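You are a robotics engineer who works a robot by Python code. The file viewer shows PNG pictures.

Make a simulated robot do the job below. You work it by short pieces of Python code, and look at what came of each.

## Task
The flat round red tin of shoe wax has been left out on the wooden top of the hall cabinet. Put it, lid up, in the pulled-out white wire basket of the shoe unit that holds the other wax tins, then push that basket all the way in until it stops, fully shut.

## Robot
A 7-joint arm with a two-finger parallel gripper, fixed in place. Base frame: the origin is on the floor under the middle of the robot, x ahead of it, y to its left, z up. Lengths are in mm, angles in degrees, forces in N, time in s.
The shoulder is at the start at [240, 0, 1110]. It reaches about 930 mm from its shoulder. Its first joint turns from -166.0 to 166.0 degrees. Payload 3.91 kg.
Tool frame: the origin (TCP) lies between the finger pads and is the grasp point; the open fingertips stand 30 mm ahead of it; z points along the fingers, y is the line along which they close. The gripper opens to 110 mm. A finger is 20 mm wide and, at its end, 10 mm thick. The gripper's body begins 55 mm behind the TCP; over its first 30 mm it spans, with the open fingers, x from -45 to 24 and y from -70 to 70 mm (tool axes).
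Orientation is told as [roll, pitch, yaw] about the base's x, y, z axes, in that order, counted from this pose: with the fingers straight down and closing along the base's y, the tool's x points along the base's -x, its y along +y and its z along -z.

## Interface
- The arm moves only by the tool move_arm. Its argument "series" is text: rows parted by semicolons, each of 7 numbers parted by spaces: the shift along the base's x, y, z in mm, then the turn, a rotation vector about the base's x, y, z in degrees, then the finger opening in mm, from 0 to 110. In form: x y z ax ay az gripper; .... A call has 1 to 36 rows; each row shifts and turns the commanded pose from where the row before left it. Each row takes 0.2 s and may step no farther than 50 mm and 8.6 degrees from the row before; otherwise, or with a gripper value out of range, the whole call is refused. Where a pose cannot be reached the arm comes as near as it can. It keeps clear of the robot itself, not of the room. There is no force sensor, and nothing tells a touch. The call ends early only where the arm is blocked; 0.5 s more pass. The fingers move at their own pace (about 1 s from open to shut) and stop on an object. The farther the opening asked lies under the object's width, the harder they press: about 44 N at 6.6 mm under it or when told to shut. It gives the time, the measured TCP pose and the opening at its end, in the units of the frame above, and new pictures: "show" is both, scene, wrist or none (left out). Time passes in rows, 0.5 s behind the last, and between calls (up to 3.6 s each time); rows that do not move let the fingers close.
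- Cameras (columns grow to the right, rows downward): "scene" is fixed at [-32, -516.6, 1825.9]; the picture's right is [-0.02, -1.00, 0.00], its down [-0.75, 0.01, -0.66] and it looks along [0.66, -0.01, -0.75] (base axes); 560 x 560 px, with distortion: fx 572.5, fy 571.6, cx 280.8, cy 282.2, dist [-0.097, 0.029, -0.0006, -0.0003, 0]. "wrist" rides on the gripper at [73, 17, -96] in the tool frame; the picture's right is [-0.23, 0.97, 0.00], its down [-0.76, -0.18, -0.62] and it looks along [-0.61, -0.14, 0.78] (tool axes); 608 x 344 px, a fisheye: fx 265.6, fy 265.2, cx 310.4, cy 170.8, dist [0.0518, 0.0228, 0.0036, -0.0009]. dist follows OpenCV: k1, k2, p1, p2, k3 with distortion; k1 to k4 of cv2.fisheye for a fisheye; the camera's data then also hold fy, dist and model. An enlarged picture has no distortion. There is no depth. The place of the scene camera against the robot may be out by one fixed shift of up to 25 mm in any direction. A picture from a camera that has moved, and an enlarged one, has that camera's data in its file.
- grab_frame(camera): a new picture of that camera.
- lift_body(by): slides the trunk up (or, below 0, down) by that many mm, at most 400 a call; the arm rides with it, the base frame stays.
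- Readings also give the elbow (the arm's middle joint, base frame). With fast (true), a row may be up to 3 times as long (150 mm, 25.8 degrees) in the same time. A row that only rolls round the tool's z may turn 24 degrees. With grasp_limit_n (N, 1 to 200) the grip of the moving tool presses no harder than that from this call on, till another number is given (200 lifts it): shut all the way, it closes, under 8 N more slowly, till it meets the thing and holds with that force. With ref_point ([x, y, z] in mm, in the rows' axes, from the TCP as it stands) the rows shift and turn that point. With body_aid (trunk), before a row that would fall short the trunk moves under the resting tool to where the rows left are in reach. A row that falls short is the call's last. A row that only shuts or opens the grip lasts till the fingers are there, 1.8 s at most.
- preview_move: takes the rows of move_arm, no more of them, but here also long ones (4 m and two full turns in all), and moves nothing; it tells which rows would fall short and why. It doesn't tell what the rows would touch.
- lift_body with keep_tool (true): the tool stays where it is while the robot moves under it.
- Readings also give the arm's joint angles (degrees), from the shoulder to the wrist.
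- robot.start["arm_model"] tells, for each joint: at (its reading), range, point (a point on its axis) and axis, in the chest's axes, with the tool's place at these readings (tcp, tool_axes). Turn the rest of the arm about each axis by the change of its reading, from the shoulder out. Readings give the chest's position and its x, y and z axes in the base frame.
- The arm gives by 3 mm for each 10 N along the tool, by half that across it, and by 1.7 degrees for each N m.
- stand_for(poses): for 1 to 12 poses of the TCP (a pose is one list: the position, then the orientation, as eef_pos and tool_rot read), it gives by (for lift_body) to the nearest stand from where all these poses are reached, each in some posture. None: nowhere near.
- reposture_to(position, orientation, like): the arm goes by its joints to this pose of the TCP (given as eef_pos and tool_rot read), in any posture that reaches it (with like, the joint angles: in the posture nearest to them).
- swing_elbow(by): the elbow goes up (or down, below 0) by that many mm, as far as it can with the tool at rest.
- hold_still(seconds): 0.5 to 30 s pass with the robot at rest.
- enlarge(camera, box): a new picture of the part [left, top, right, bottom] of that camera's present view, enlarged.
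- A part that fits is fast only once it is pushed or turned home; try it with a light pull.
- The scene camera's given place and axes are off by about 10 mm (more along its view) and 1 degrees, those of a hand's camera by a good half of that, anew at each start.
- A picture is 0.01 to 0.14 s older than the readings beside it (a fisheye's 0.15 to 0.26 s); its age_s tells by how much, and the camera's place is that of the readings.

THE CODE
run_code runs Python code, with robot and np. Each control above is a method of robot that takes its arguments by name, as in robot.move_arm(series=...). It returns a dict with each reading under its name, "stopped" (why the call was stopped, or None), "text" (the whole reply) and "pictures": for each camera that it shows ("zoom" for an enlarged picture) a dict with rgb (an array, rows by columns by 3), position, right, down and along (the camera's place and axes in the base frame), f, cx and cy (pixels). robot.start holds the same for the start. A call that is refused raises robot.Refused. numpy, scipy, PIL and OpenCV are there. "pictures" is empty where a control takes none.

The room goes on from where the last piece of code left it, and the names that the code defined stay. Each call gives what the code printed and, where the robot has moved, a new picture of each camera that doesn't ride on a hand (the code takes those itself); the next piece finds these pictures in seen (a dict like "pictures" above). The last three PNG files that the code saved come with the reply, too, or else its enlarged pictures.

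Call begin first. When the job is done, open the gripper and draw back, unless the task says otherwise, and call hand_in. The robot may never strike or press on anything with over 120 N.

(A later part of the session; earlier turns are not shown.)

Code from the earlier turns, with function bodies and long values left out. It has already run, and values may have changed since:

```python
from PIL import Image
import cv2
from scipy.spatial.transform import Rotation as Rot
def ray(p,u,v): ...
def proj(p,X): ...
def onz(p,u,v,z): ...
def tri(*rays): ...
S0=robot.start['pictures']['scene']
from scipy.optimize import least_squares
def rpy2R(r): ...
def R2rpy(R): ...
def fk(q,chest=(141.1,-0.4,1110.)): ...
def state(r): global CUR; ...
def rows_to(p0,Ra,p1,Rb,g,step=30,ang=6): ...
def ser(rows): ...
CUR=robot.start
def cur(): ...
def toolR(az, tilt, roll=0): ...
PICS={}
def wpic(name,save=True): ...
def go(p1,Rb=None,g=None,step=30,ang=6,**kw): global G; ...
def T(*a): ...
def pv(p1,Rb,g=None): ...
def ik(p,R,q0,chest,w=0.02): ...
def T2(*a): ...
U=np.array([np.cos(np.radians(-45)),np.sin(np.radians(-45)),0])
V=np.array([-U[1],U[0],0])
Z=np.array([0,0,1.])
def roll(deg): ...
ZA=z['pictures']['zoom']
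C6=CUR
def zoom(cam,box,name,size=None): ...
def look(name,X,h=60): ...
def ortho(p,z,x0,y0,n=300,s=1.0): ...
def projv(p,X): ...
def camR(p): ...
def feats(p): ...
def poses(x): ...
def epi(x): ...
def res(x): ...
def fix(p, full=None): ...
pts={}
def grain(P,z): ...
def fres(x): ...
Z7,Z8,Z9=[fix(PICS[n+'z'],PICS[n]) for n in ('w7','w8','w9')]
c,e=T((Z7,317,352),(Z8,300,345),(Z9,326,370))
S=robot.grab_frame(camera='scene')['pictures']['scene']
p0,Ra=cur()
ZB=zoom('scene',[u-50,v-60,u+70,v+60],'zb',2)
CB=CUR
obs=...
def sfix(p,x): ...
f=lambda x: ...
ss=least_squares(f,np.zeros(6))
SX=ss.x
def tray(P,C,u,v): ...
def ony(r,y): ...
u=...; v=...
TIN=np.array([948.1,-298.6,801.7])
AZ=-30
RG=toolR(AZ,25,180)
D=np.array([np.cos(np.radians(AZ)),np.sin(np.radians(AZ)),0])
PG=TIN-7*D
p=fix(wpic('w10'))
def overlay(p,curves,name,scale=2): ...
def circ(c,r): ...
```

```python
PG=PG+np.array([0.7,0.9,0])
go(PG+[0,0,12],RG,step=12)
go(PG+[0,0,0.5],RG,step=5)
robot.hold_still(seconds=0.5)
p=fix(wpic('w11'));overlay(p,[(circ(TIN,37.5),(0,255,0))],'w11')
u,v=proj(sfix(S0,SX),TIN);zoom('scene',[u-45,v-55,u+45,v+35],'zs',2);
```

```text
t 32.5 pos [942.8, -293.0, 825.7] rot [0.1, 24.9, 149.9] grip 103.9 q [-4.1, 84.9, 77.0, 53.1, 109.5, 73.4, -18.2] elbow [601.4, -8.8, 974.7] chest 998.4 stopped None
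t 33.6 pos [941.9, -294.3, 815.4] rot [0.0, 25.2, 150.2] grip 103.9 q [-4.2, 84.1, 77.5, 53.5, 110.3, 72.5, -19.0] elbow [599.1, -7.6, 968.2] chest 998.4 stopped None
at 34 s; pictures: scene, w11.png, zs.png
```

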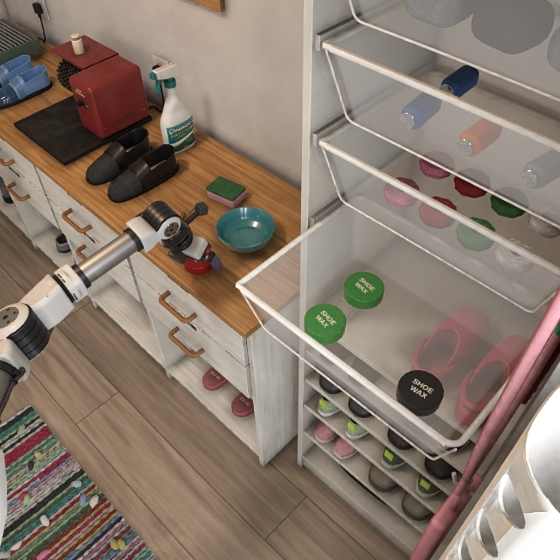

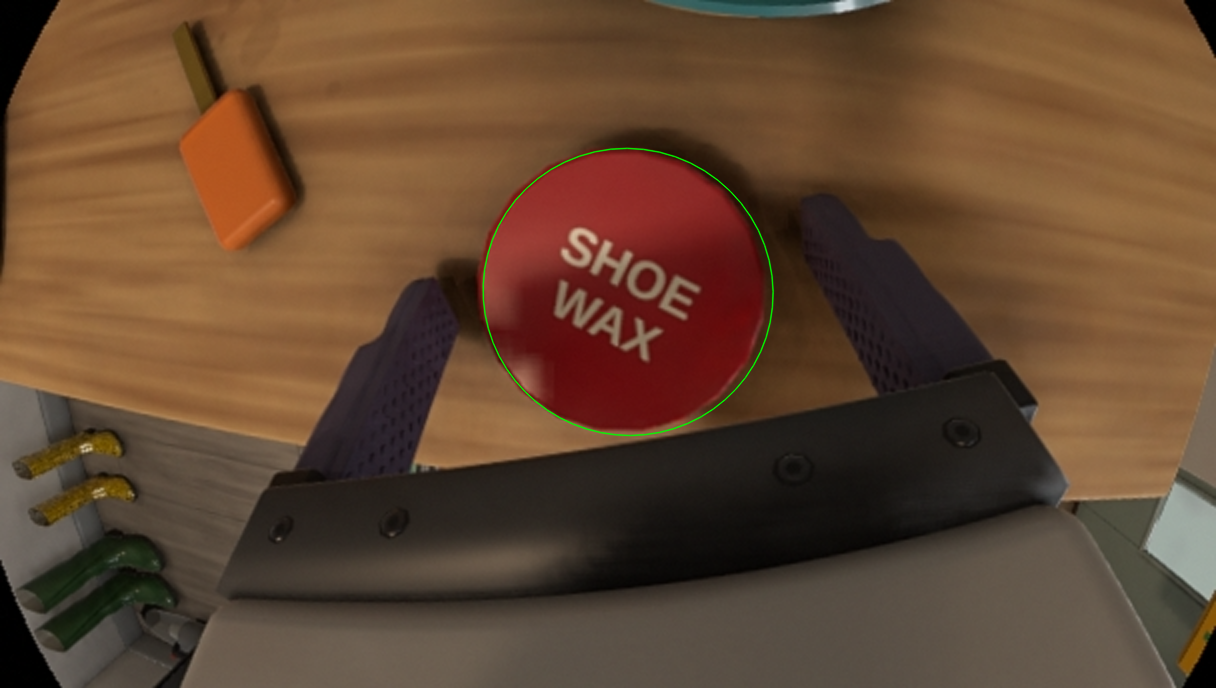

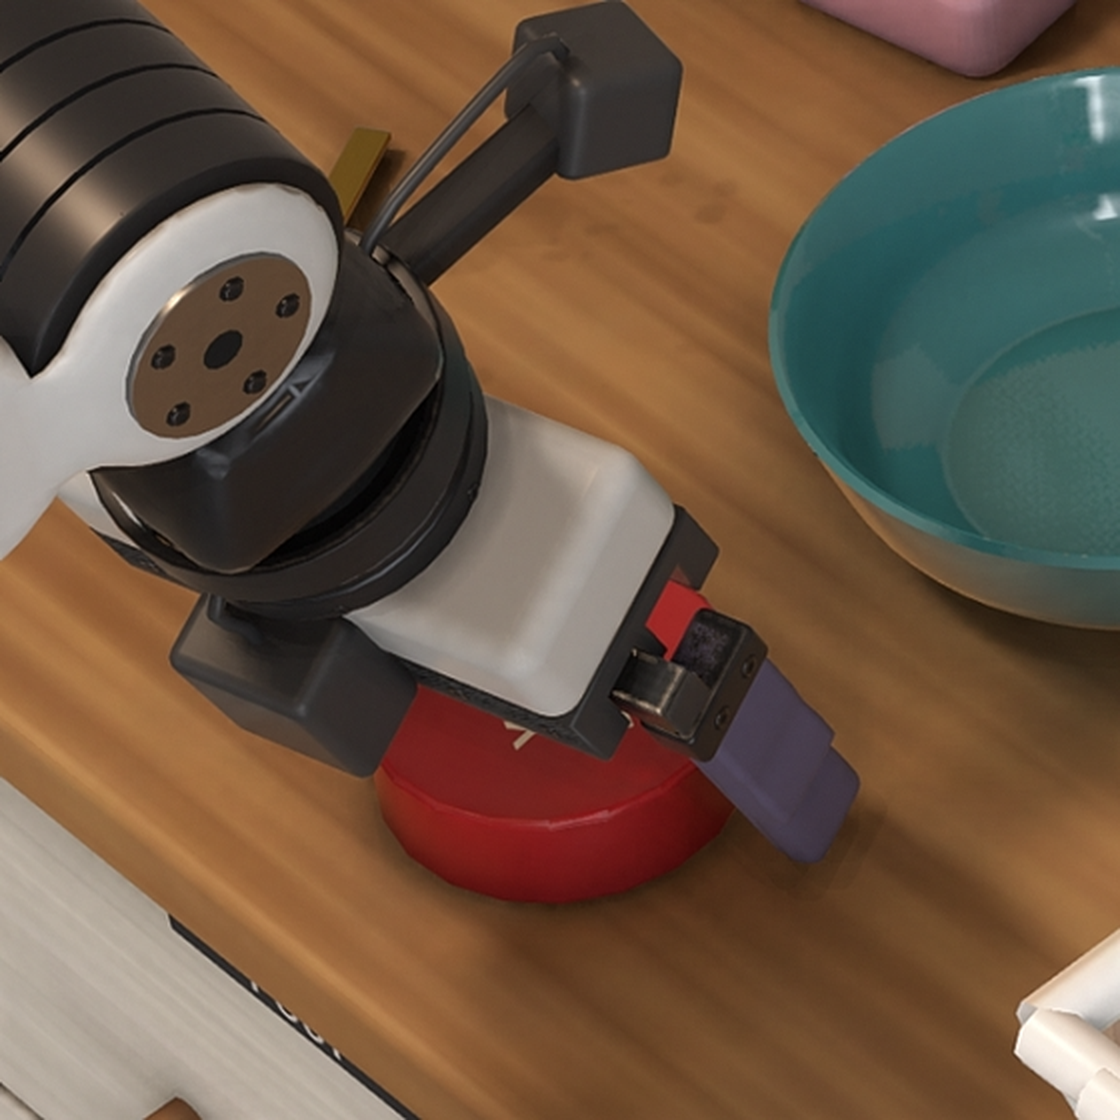

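```python
G=0
r=robot.move_arm(series='0 0 0 0 0 0 80');state(r)
r=robot.move_arm(series='0 0 0 0 0 0 0; 0 0 0 0 0 0 0; 0 0 0 0 0 0 0',grasp_limit_n=30);state(r)
state(robot.hold_still(seconds=0.7))
PGR,RGR=cur()
go(PGR+[-3,2,40],RG,step=10)
robot.hold_still(seconds=0.5)
p0,Ra=cur()
TT=RGR.T@(TIN-PGR);print(TT)
p=fix(wpic('w12'));overlay(p,[(circ(p0+Ra@TT,37.5),(0,255,0))],'w12')
u,v=proj(sfix(S0,SX),p0);zoom('scene',[u-45,v-45,u+45,v+45],'zs',2);
```

```text
t 34.8 pos [941.8, -294.3, 815.2] rot [0.0, 25.2, 150.2] grip 80.0 q [-4.2, 84.1, 77.5, 53.6, 110.3, 72.5, -19.0] elbow [599.1, -7.6, 968.2] chest 998.4 stopped None
t 36.0 pos [941.8, -294.3, 815.3] rot [0.0, 25.3, 150.3] grip 74.6 q [-4.2, 84.1, 77.5, 53.6, 110.3, 72.5, -19.0] elbow [599.1, -7.6, 968.2] chest 998.4 stopped None
t 36.7 pos [941.8, -294.3, 815.3] rot [0.0, 25.3, 150.3] grip 74.6 q [-4.2, 84.1, 77.5, 53.6, 110.3, 72.5, -19.0] elbow [599.1, -7.6, 968.2] chest 998.4 stopped None
t 38.2 pos [939.6, -294.3, 855.3] rot [0.0, 25.2, 150.1] grip 74.6 q [-4.6, 87.2, 76.3, 54.5, 108.6, 75.5, -19.3] elbow [603.1, -6.6, 986.2] chest 998.4 stopped None
[ 1.06  0.61 15.54]
at 39 s; pictures: scene, w12.png, zs.png
```

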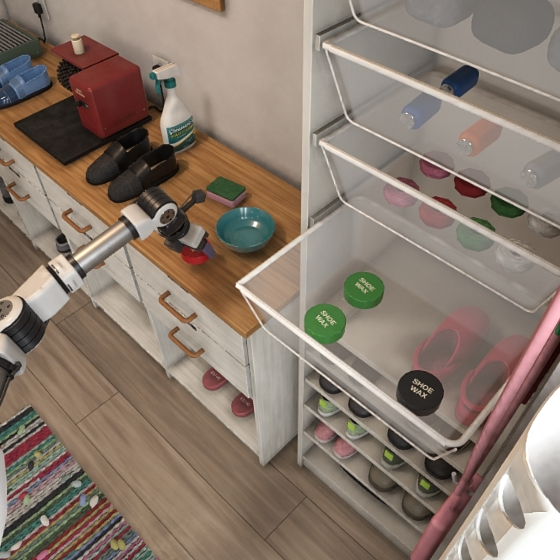

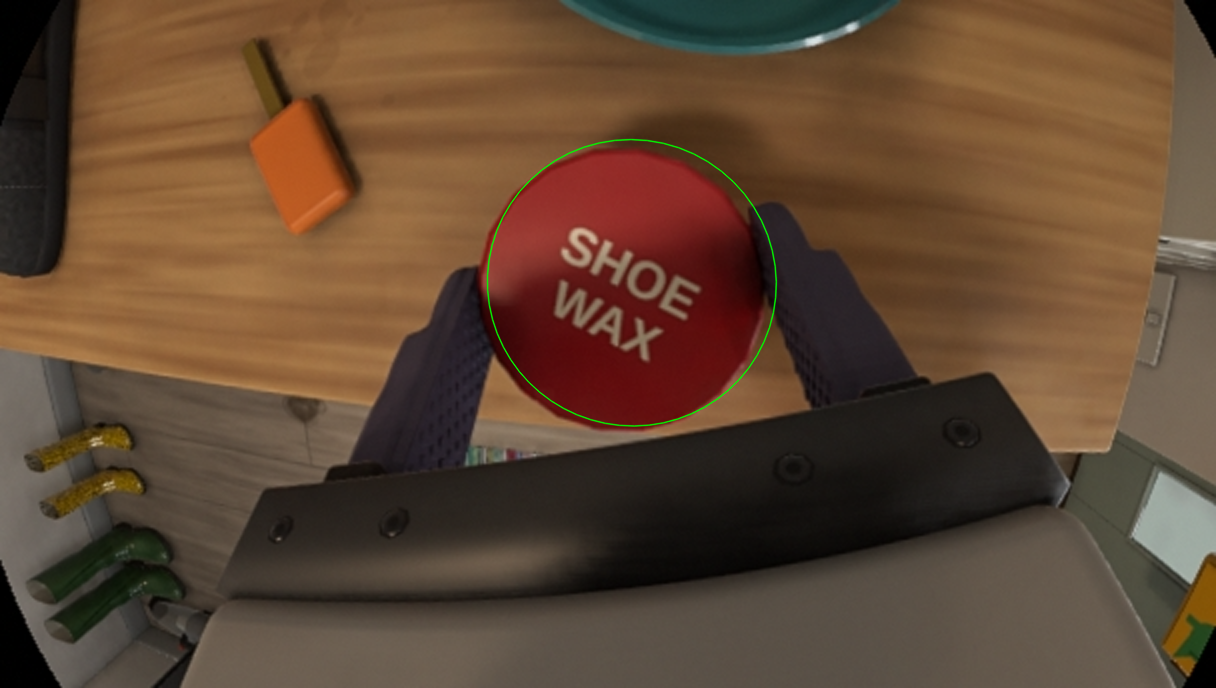

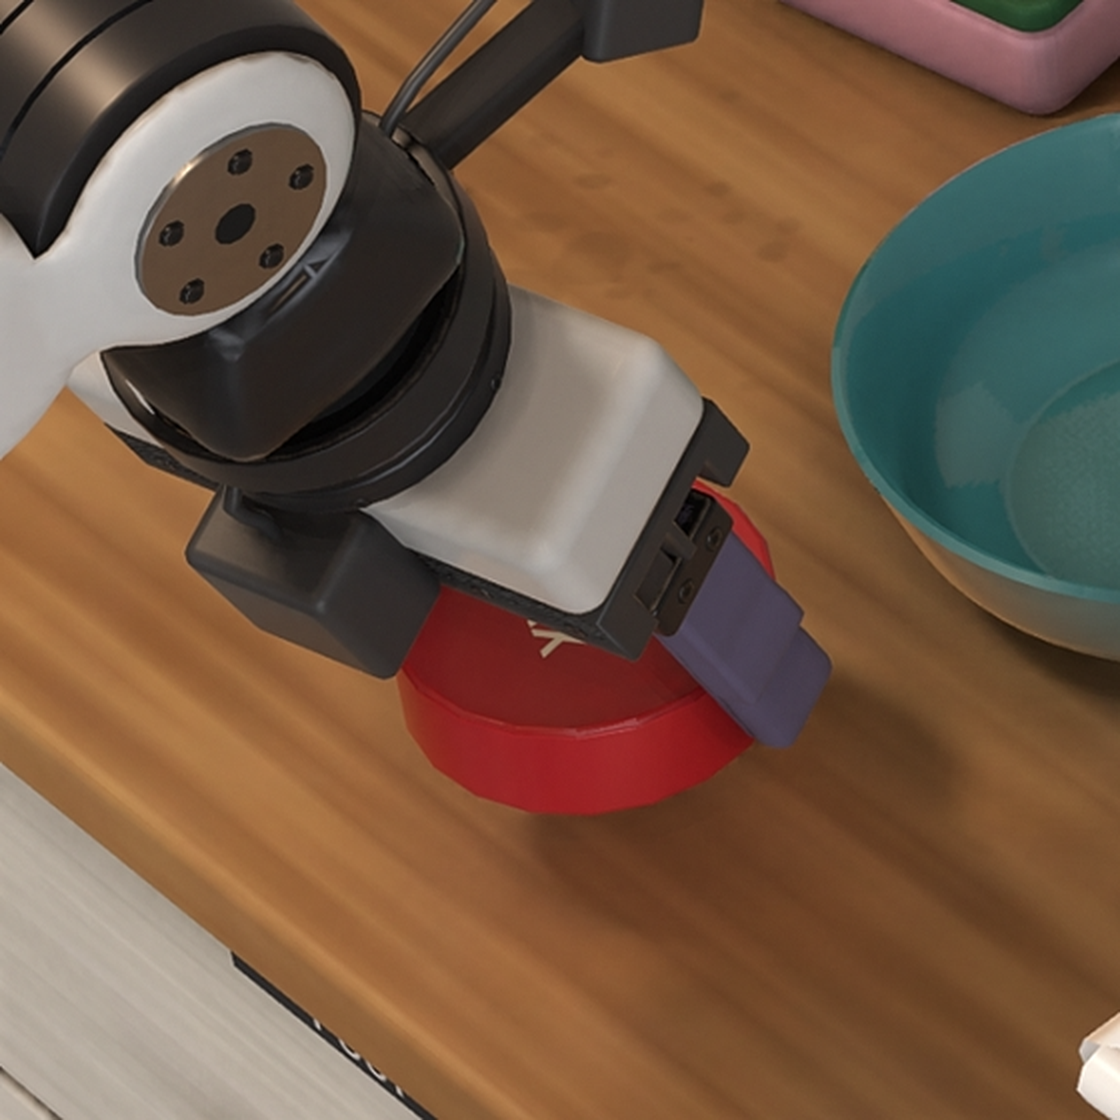

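```python
def uvz(u,v,z): return U*u+V*v+Z*z
def touv(X): X=np.array(X);return np.array([X@U,X@V,X[2]])
go(uvz(790,400,1000),RG,step=25)
state(robot.lift_body(by=160))
def path(wps,step=25,ang=5):
    p0,Ra=cur();rows=[]
    for p1,Rb in wps:
        rows+=rows_to(p0,Ra,p1,Rb,G,step,ang);p0,Ra=np.array(p1,float),Rb
    return rows
RP=toolR(-50,25,180)
wps=[(uvz(770,250,1165),toolR(-38,25,180)),(uvz(780,0,1165),RP),(uvz(800,-95,1160),RP),(uvz(878,-95,1050),RP),(uvz(878,-95,995),RP)]
print(robot.preview_move(series=ser(path(wps,40)))['text'])
q=np.array(CUR['joint angles'])
for P,R in wps:
    q,e=ik(P,R,q,CUR['chest position']);J=fk(q,CUR['chest position'])[2];print(q,round(e,2),touv(J[3]),touv(J[5]))
```

```text
t 40.7 pos [839.8, -275.0, 999.5] rot [0.1, 25.0, 149.8] grip 74.6 q [-14.4, 98.0, 69.2, 77.2, 100.3, 90.9, -32.0] elbow [591.9, 57.0, 1048.7] chest 987.0 stopped None
t 43.4 pos [841.0, -274.6, 1157.8] rot [0.1, 25.0, 149.8] grip 74.6 q [-14.3, 97.9, 69.2, 77.1, 100.4, 90.9, -31.9] elbow [593.4, 55.0, 1210.5] chest 1147.2 stopped None
every row is in reach
[ -7.96  99.17  68.85  90.18  98.37  93.25 -43.88] 0.0 [ 408.14  431.41 1217.09] [ 684.01  239.46 1350.8 ]
[ 19.46 102.44  73.27  83.11  99.65  92.97 -52.36] 0.0 [ 498.81  289.28 1234.66] [ 693.7     7.57 1350.8 ]
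[ 34.79 103.38  77.13  68.77 102.35  91.95 -52.9 ] 0.0 [ 518.02  197.07 1238.09] [ 713.7   -87.43 1345.79]
[ 41.66  94.9   82.89  51.43 107.7   80.31 -43.52] 0.01 [ 528.77  155.13 1182.24] [ 791.69  -87.43 1235.8 ]
[ 40.64  90.69  85.04  53.66 110.03  76.57 -45.66] 0.0 [ 530.59  161.49 1154.56] [ 791.7   -87.43 1180.8 ]
at 43 s; pictures: scene
```

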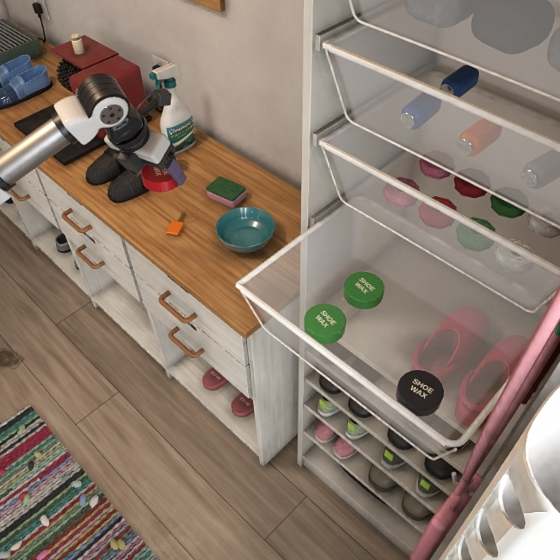

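```python
state(robot.lift_body(by=15))
def run(wps,step=25,ang=5,**kw):
    r=robot.move_arm(series=ser(path(wps,step,ang)),**kw);state(r);print('uvz',touv(r['eef_pos']));return r
run([(uvz(775,220,1175),toolR(-40,25,180))])
robot.hold_still(seconds=0.5);wpic('b1')
run([(uvz(790,30,1175),RP)])
robot.hold_still(seconds=0.5);wpic('b2')
run([(uvz(810,-95,1165),RP)])
robot.hold_still(seconds=0.5);wpic('b3');
```

```text
t 44.3 pos [840.6, -274.2, 1173.4] rot [0.1, 24.9, 149.8] grip 74.6 q [-14.4, 98.5, 69.6, 77.0, 99.7, 90.7, -31.9] elbow [591.5, 56.6, 1225.0] chest 1160.1 stopped None
t 46.8 pos [703.0, -392.6, 1177.6] rot [0.0, 25.1, 140.3] grip 74.6 q [-5.0, 98.9, 69.5, 90.5, 99.0, 93.1, -45.4] elbow [595.5, 1.6, 1235.7] chest 1164.2 stopped None
uvz [ 774.71  219.49 1177.6 ]
t 49.5 pos [580.0, -537.8, 1174.7] rot [0.0, 24.8, 129.7] grip 74.6 q [16.2, 101.9, 74.0, 83.3, 98.9, 91.2, -49.3] elbow [568.3, -130.9, 1248.7] chest 1164.1 stopped None
uvz [ 790.4    29.84 1174.7 ]
t 51.6 pos [505.0, -639.9, 1163.9] rot [-0.1, 25.2, 130.2] grip 74.6 q [35.3, 103.2, 78.9, 67.5, 102.4, 90.2, -52.6] elbow [506.3, -230.3, 1251.2] chest 1162.4 stopped None
uvz [ 809.57  -95.39 1163.9 ]
at 52 s; pictures: scene, b1.png, b2.png, b3.png
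```

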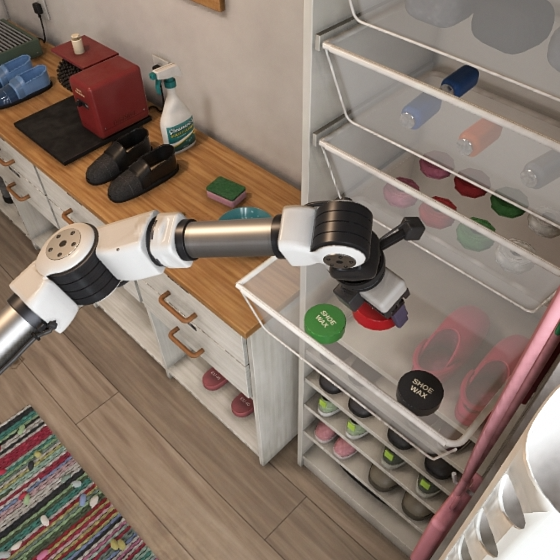

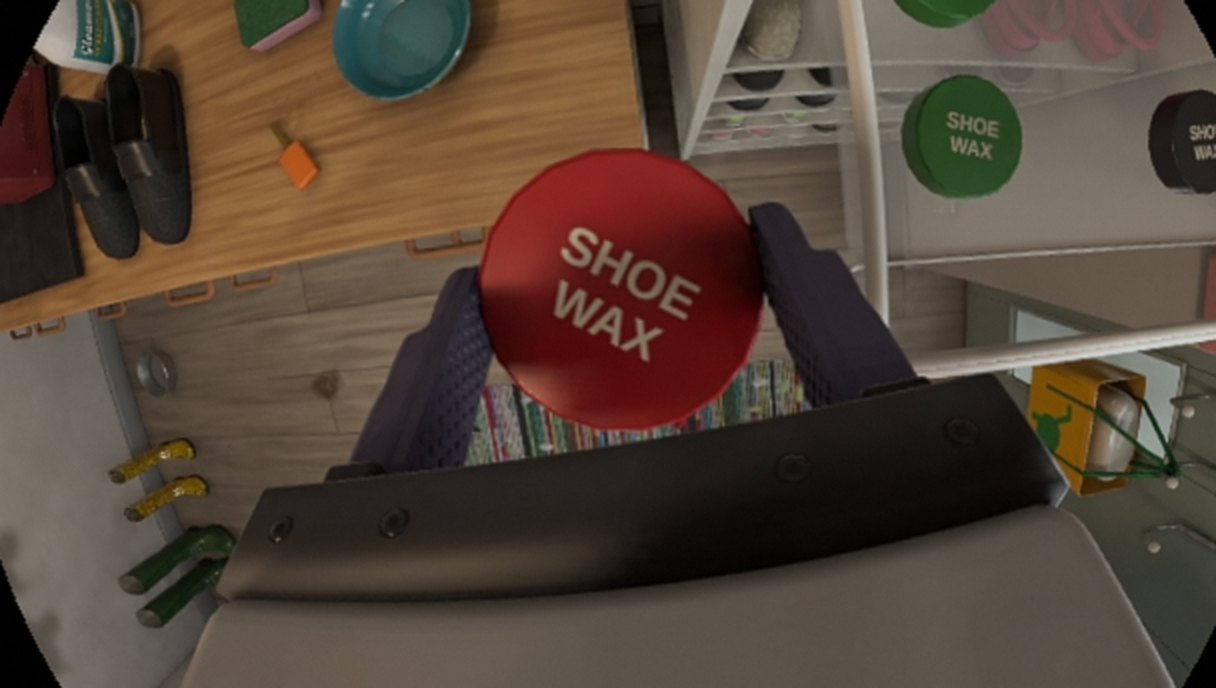

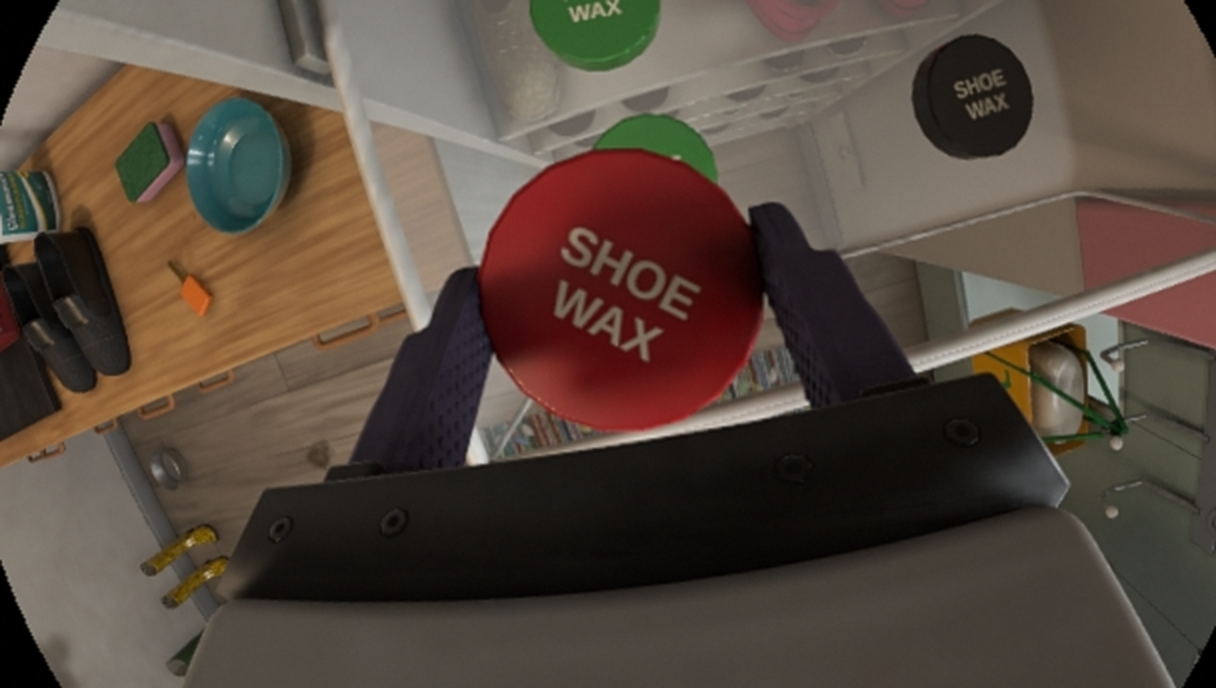

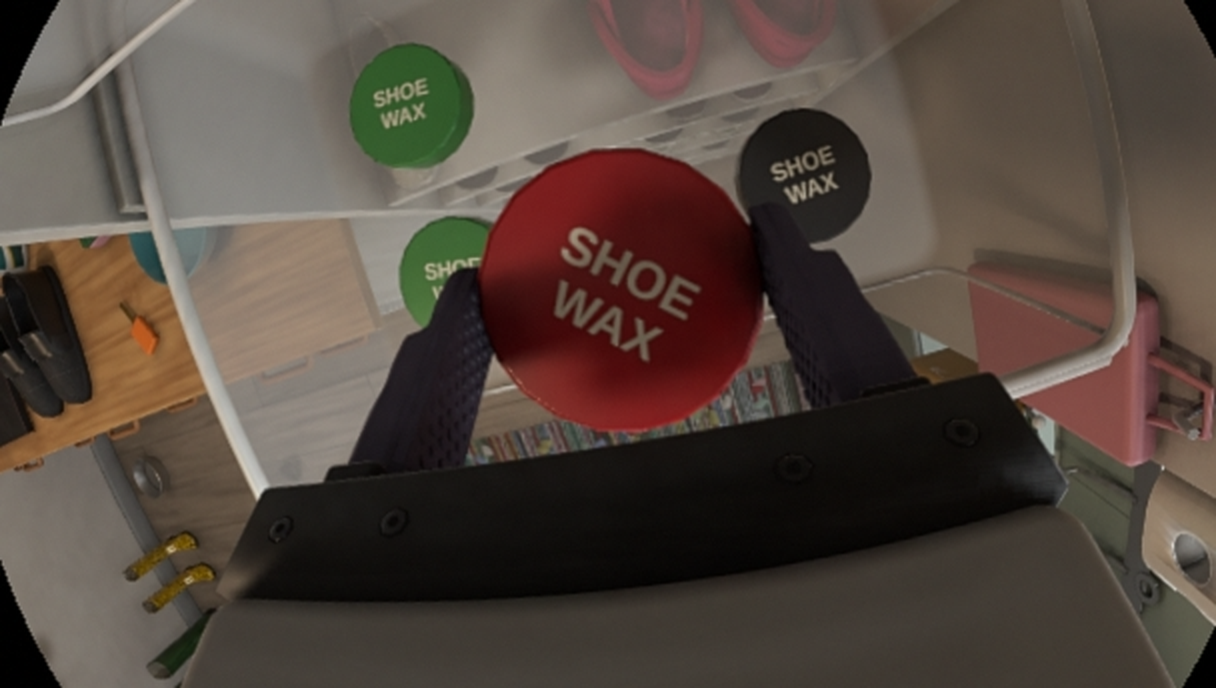

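```python
B1,B2,B3=[fix(PICS[n]) for n in ('b1','b2','b3')]
def pr(n,t): print(n,touv(t[0]),t[1])
pr('blk',T2((B2,982,96),(B3,807,174)))
pr('blk S',T2((B1,1193,133),(B2,959,89),(B3,778,173)))
pr('g1 S',T2((B1,952,120),(B3,431,273)))
pr('g2 A',T2((B2,595,10),(B3,403,114)))
pr('g2 W',T2((B2,579,14),(B3,389,119)))
pr('rail',T2((B2,318,80),(B3,134,211)))
# rim lines
for nm,P,pp in (('b1',B1,[(930,366),(1050,352),(1200,334)]),('b2',B2,[(700,416),(800,397),(950,348),(1200,267)]),('b3',B3,[(1020,385),(1090,359)])):
    print(nm,[touv(onz(P,u/2,v/2,1085)) for u,v in pp])
for nm,P,pp in (('left b1',B1,[(851,10),(868,150),(878,290)]),('left b2',B2,[(345,80),(380,200),(418,310)]),('left b3',B3,[(160,230),(200,350),(255,480)]),('right',B3,[(1080,30),(1110,170),(1123,290)])):
    print(nm,[touv(onz(P,u/2,v/2,1085)) for u,v in pp])
print('up bottom',[touv(onz(B3,u/2,v/2,1147)) for u,v in [(80,92),(130,48),(180,5)]])
```

```text
blk [ 834.48 -194.3   986.16] [0.6, 0.6]
blk S [ 840.35 -177.21  990.41] [0.6, 0.3, 0.8]
g1 S [844.62  29.73 989.02] [1.1, 1.1]
g2 A [939.74  16.76 987.67] [0.4, 0.4]
g2 W [940.28  26.11 988.45] [0.4, 0.4]
rail [ 924.28  138.58 1086.91] [3.6, 3.6]
b1 [array([ 728.88,   98.95, 1085.  ]), array([ 728.39,   34.28, 1085.  ]), array([ 726.89,  -71.65, 1085.  ])]
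b2 [array([ 730.02,   23.19, 1085.  ]), array([ 726.23,  -19.55, 1085.  ]), array([ 727.83,  -89.7 , 1085.  ]), array([ 725.69, -245.45, 1085.  ])]
b3 [array([ 726.44, -243.83, 1085.  ]), array([ 726.98, -283.67, 1085.  ])]
left b1 [array([ 878.21,  124.28, 1085.  ]), array([ 820.92,  124.34, 1085.  ]), array([ 764.2,  123.5, 1085. ])]
left b2 [array([ 914.55,  125.3 , 1085.  ]), array([ 858.19,  125.7 , 1085.  ]), array([ 807.96,  125.52, 1085.  ])]
left b3 [array([ 911.68,  126.6 , 1085.  ]), array([ 846.4 ,  126.47, 1085.  ]), array([ 772.59,  127.04, 1085.  ])]
right [array([ 867.82, -305.51, 1085.  ]), array([ 807.46, -305.86, 1085.  ]), array([ 753.77, -305.83, 1085.  ])]
up bottom [array([ 955.57,   79.34, 1147.  ]), array([ 955.47,   45.34, 1147.  ]), array([ 956.49,   16.98, 1147.  ])]
at 52 s; pictures: none, as the robot has not moved
```

```python
run([(uvz(845,-92,1085),RP),(uvz(864,-92,1030),RP)],step=15)
robot.hold_still(seconds=0.5);wpic('b4')
zoom('scene',[290,190,500,400],'zs',2);
```

```text
t 54.4 pos [546.1, -677.4, 1029.5] rot [-0.2, 25.1, 129.7] grip 74.6 q [38.0, 93.0, 85.9, 59.2, 108.2, 78.0, -48.2] elbow [499.6, -248.1, 1180.5] chest 1162.4 stopped None
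uvz [ 865.15  -92.84 1029.5 ]
at 55 s; pictures: scene, b4.png, zs.png
```

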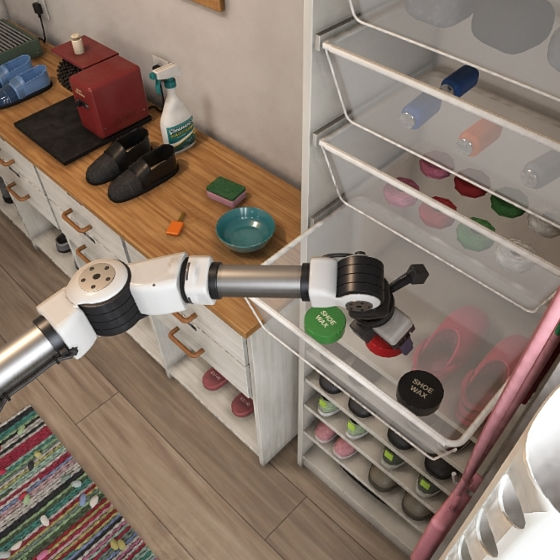

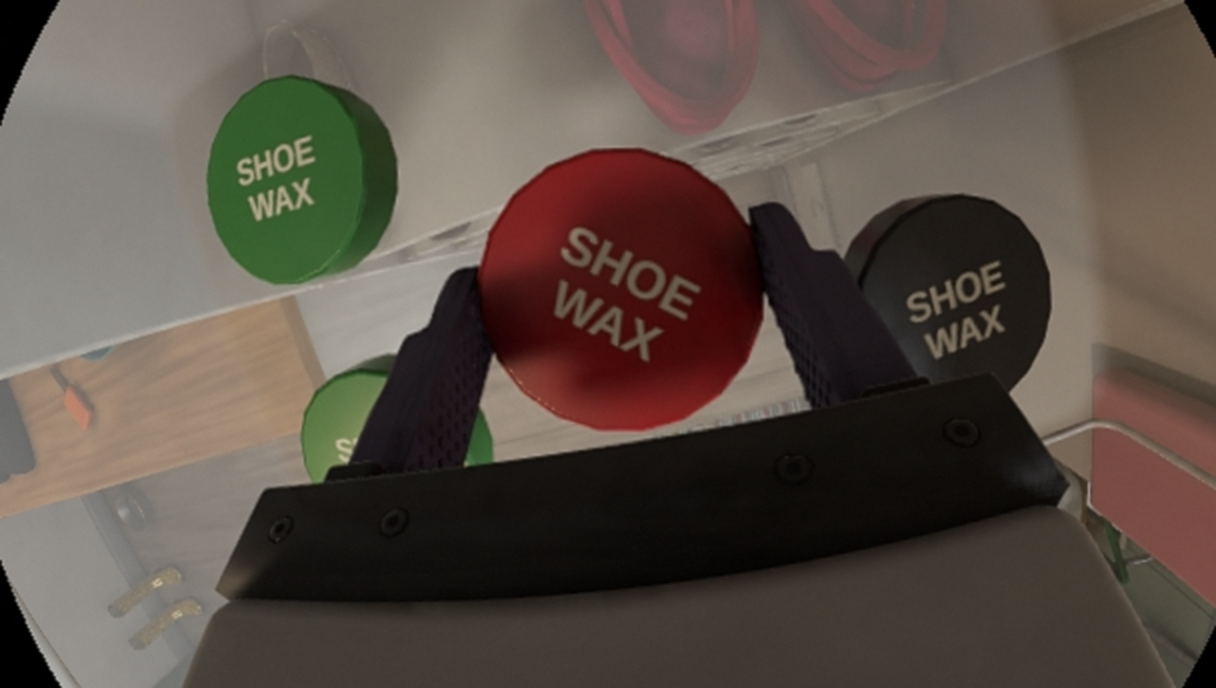

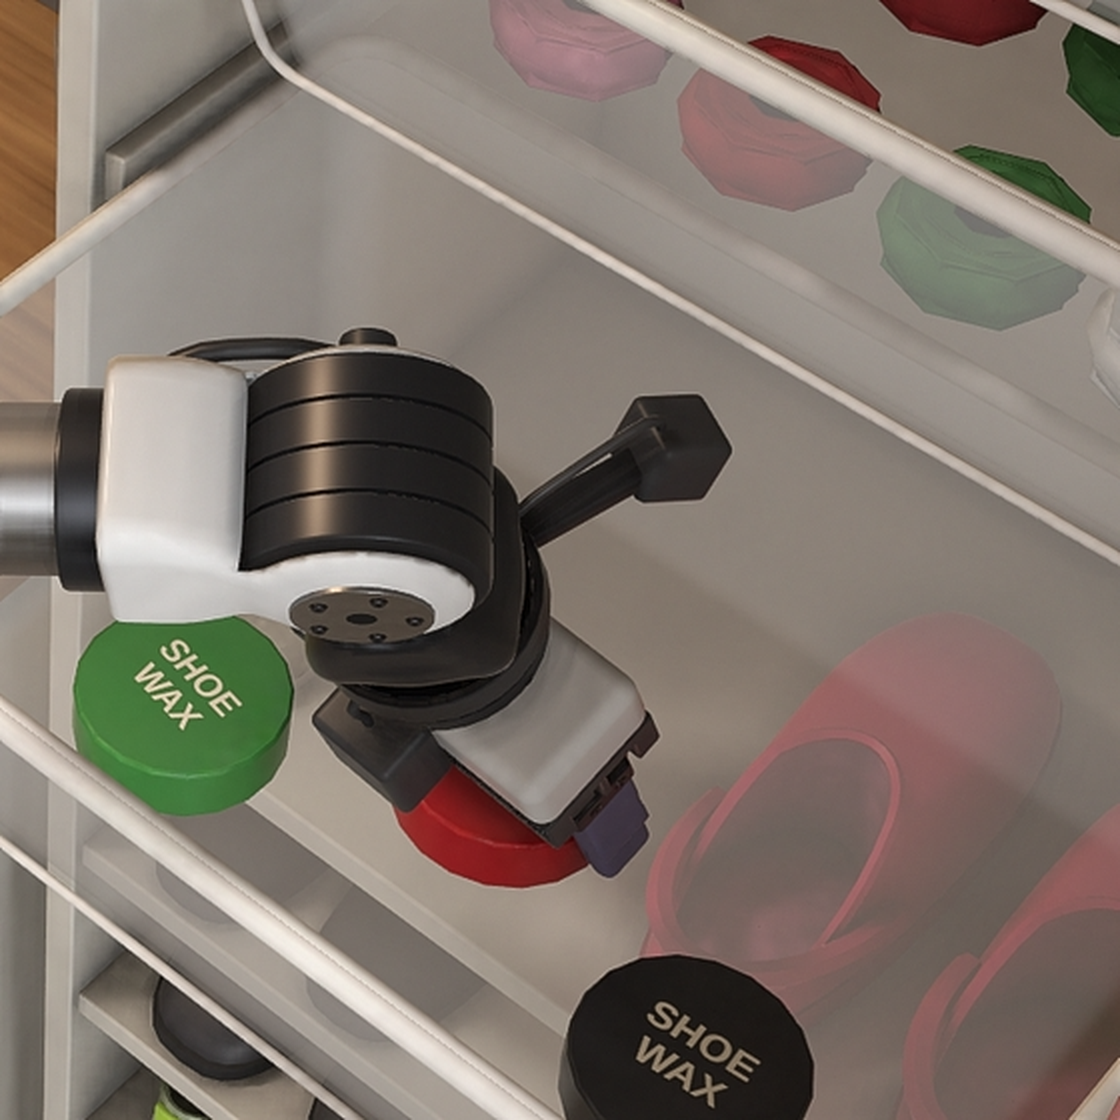

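```python
B4=fix(PICS['b4'])
pr('blk',T2((B2,982,96),(B3,807,174),(B4,960,310)))
pr('blk S',T2((B1,1193,133),(B2,959,89),(B3,778,173),(B4,916,309)))
pr('g2 A',T2((B2,595,10),(B3,403,114),(B4,281,199)))
g2,_=T2((B3,402,103),(B4,278,180));print(touv(g2))
cs=[(circ(g2,37.5),(255,255,0)),(circ(g2-Z*22,37.5),(0,255,255)),(circ(g2-Z*26,37.5),(255,0,255))]
bl,_=T2((B2,982,96),(B3,807,174),(B4,960,310))
cs+=[(circ(bl,37.5),(255,255,0)),(circ(bl-Z*22,37.5),(0,255,255))]
overlay(B4,cs,'o1')
overlay(Z7,[(circ(TIN,37.5),(255,255,0)),(circ(TIN-Z*22,37.5),(0,255,255))],'o2')
overlay(Z8,[(circ(TIN,37.5),(255,255,0)),(circ(TIN-Z*22,37.5),(0,255,255))],'o3')
```

```text
blk [ 834.13 -192.95  988.8 ] [0.5, 1.0, 0.6]
blk S [ 840.   -176.25  991.62] [0.9, 0.4, 1.0, 1.0]
g2 A [938.36  16.29 991.32] [0.6, 1.1, 0.7]
[943.06  11.32 997.35]
at 55 s; pictures: o1.png, o2.png, o3.png
```

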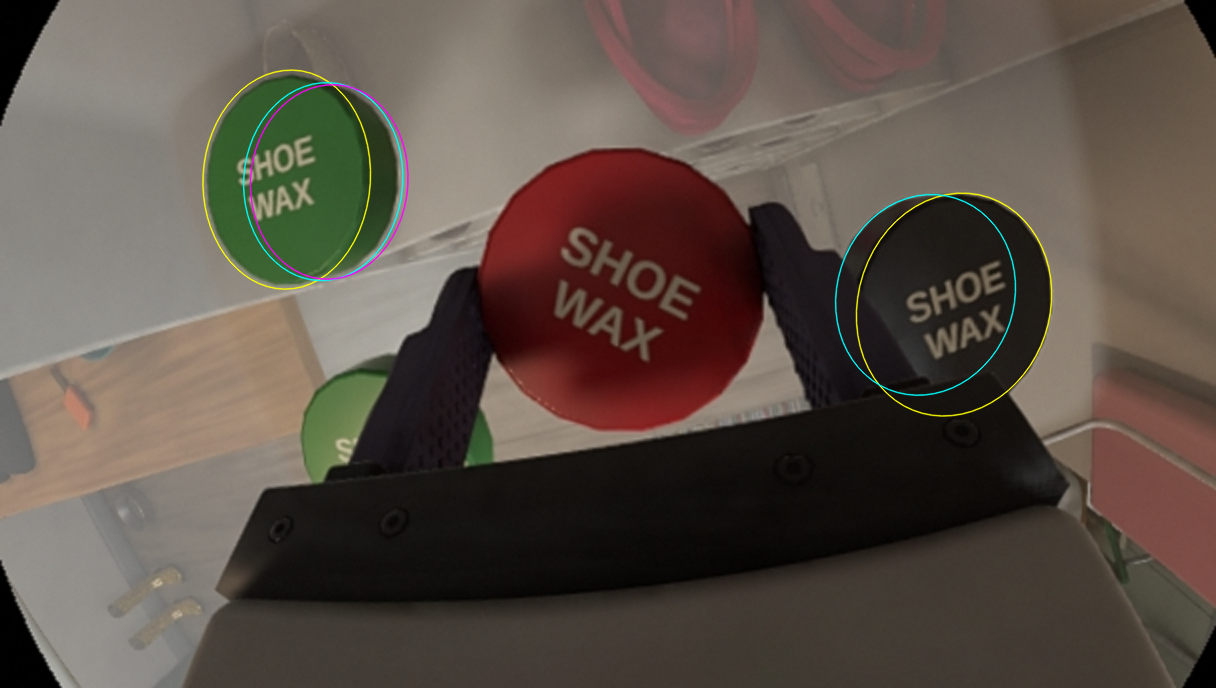

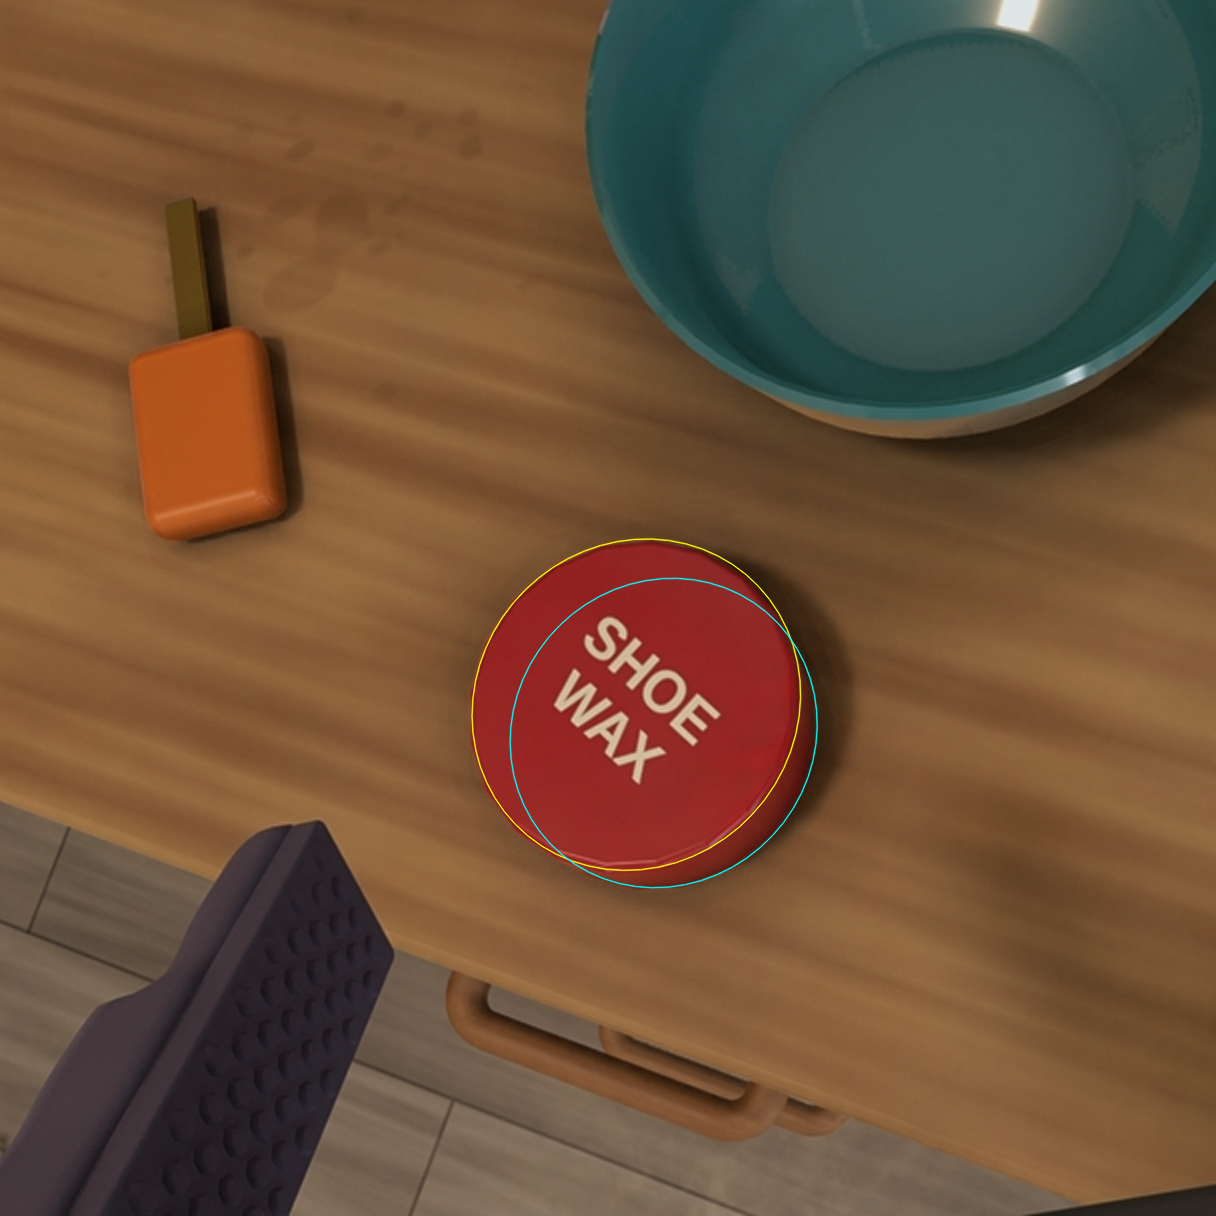

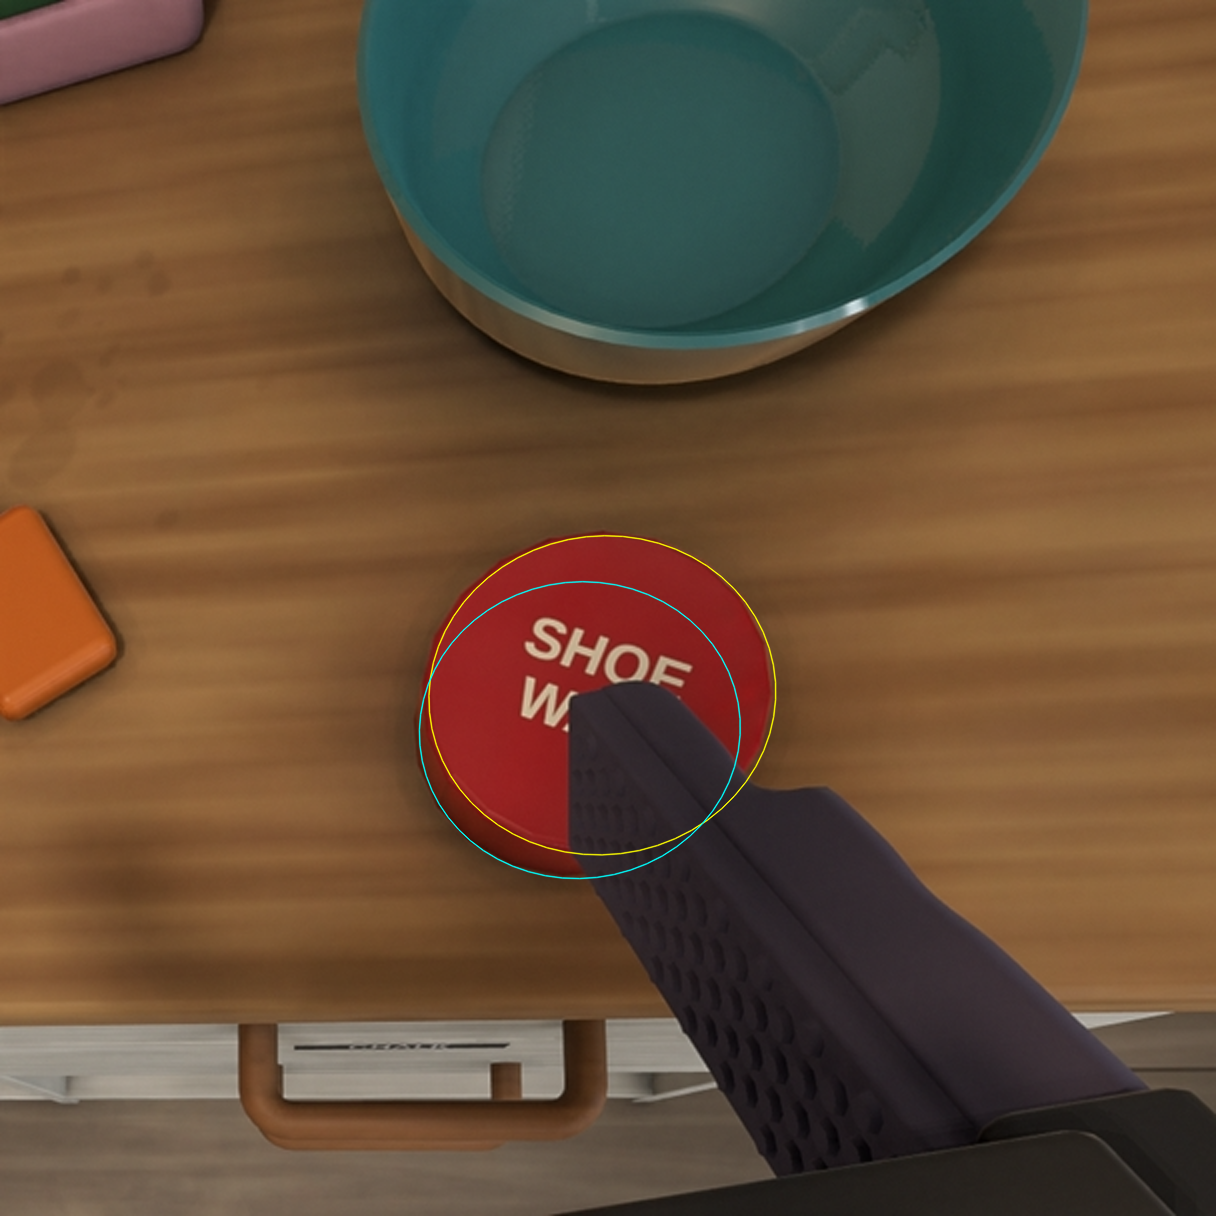

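```python
run([(uvz(866,-90,1010),RP)],step=8)
for k in range(4):
    r=robot.move_arm(series='0 0 -2.2 0 0 0 0');state(r)
robot.hold_still(seconds=0.5);wpic('b5')
zoom('scene',[320,270,450,400],'zs',2);
```

```text
t 56.7 pos [550.5, -675.1, 1010.2] rot [0.3, 24.9, 130.3] grip 74.6 q [37.7, 91.5, 86.6, 59.3, 108.8, 76.7, -48.9] elbow [500.9, -245.8, 1173.6] chest 1162.4 stopped None
uvz [ 866.63  -88.11 1010.2 ]
t 57.2 pos [549.6, -674.2, 1007.8] rot [0.3, 24.9, 130.4] grip 74.6 q [37.5, 91.3, 86.7, 59.4, 108.9, 76.5, -48.9] elbow [502.9, -246.6, 1173.2] chest 1162.4 stopped None
t 57.8 pos [549.3, -674.8, 1006.4] rot [0.3, 24.9, 130.4] grip 74.6 q [37.5, 91.2, 86.8, 59.5, 108.9, 76.4, -49.1] elbow [506.8, -245.9, 1172.8] chest 1162.4 stopped None
t 58.3 pos [549.4, -675.7, 1005.2] rot [0.3, 25.1, 130.4] grip 74.6 q [37.5, 91.1, 86.9, 59.6, 109.1, 76.3, -49.2] elbow [506.8, -245.9, 1172.8] chest 1162.5 stopped None
t 58.6 pos [549.6, -674.5, 1004.7] rot [0.1, 25.2, 130.3] grip 74.6 q [37.5, 91.1, 87.0, 59.9, 109.3, 76.2, -49.4] elbow [506.8, -245.9, 1172.8] chest 1162.5 stopped None
at 59 s; pictures: scene, b5.png, zs.png
```

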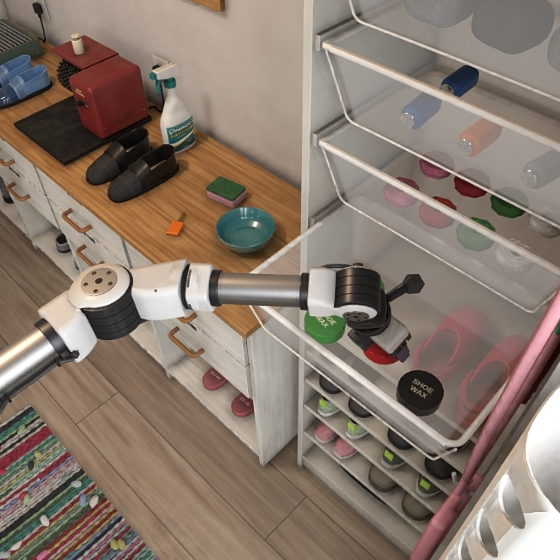

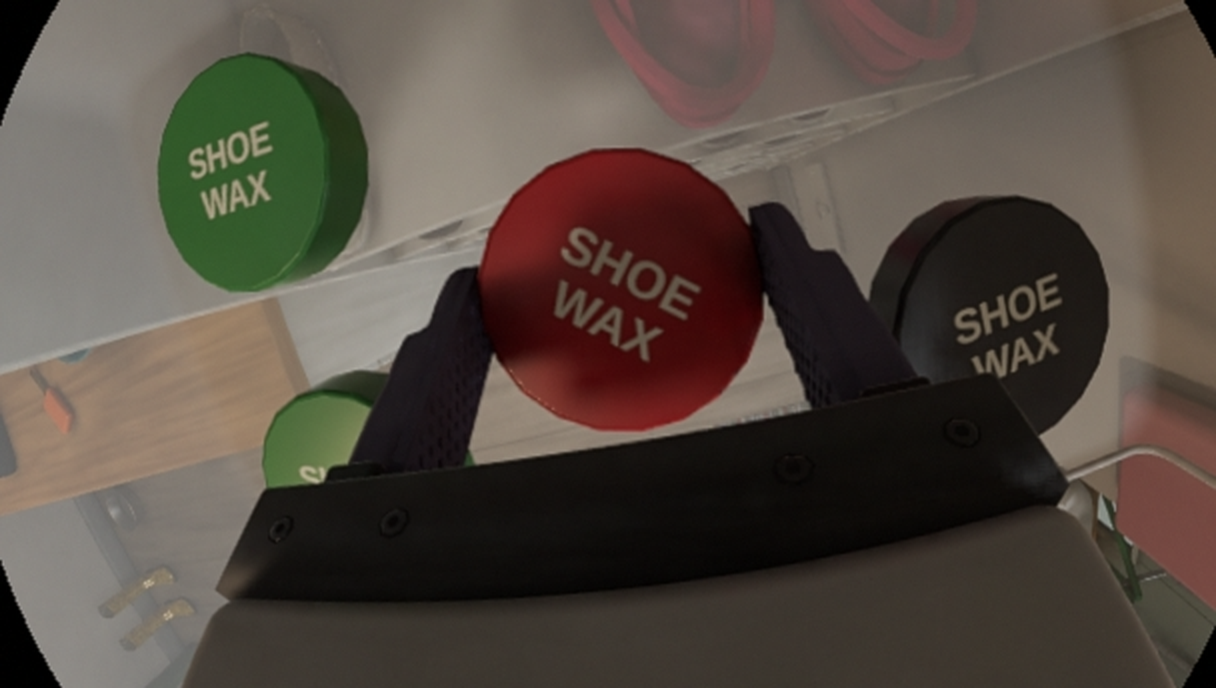

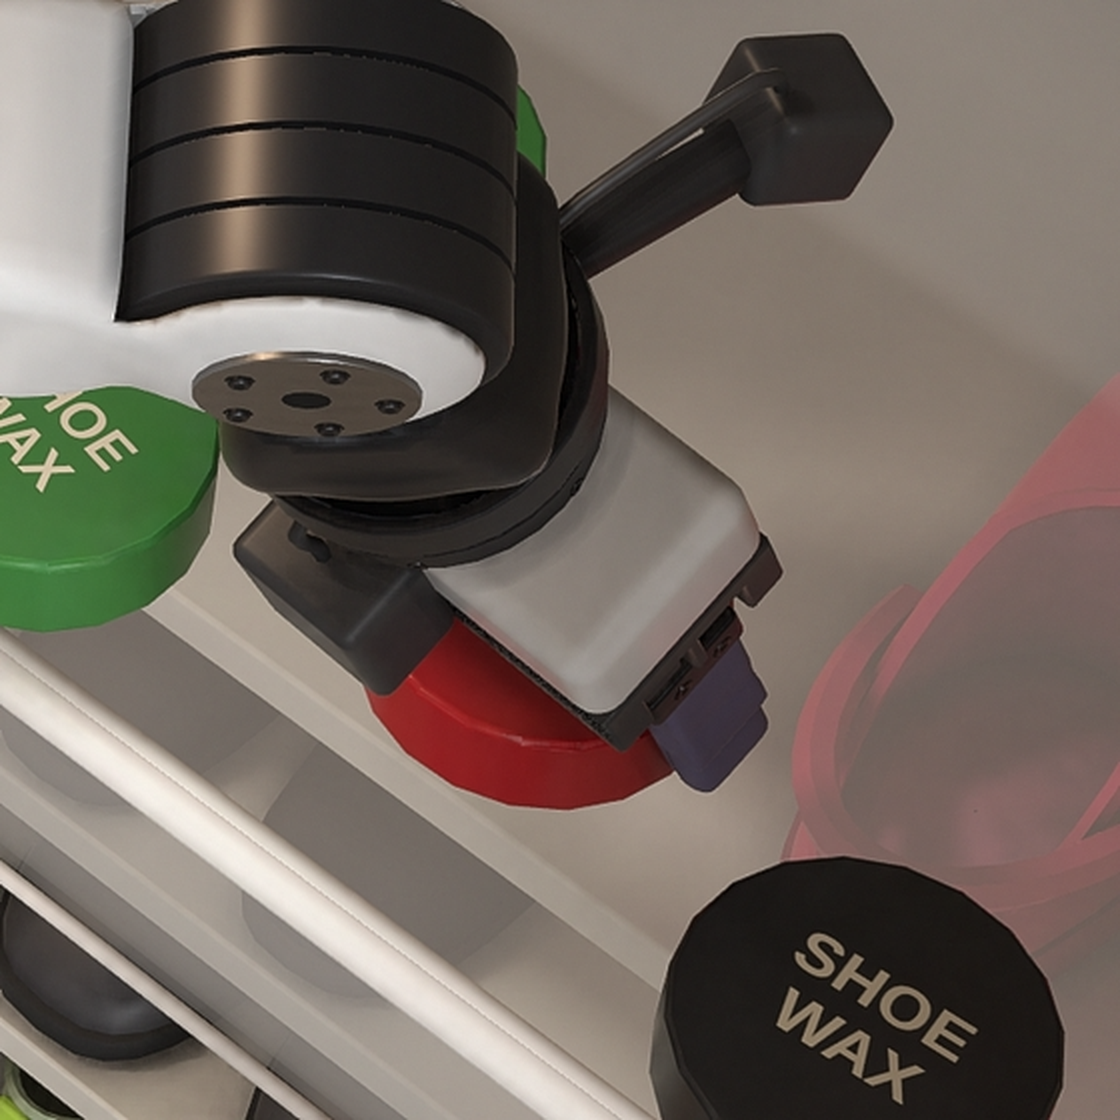

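```python
state(robot.hold_still(seconds=0.5))
r=robot.move_arm(series='0 0 -1.5 0 0 0 0; 0 0 0 0 0 0 0');state(r)
state(robot.hold_still(seconds=0.5))
p=fix(wpic('b6',False));p0,Ra=cur();zl_=(p0+Ra@TT)[2];print('red lid',touv(p0+Ra@TT))
a=onz(p,236/2,171/2,zl_);b=onz(p,1012/2,324/2,zl_);print(touv(a),touv(b))
overlay(p,[(circ(a,37.5),(255,255,0)),(circ(b,37.5),(255,255,0))],'b6')
```

```text
t 59.6 pos [549.6, -674.5, 1004.6] rot [0.1, 25.2, 130.3] grip 74.6 q [37.5, 91.1, 87.0, 59.9, 109.3, 76.2, -49.4] elbow [506.8, -245.9, 1172.8] chest 1162.5 stopped None
t 60.1 pos [549.5, -674.4, 1004.5] rot [0.0, 25.3, 130.3] grip 74.6 q [37.5, 91.1, 87.1, 59.9, 109.4, 76.2, -49.4] elbow [502.5, -245.2, 1171.2] chest 1162.6 stopped None
t 60.6 pos [549.4, -674.4, 1004.5] rot [0.0, 25.3, 130.3] grip 74.6 q [37.5, 91.1, 87.1, 59.9, 109.4, 76.2, -49.4] elbow [502.5, -245.2, 1171.2] chest 1162.5 stopped None
red lid [872.88 -89.62 990.9 ]
[946.04  13.99 990.9 ] [ 836.91 -192.69  990.9 ]
at 61 s; pictures: scene, b6.png
```

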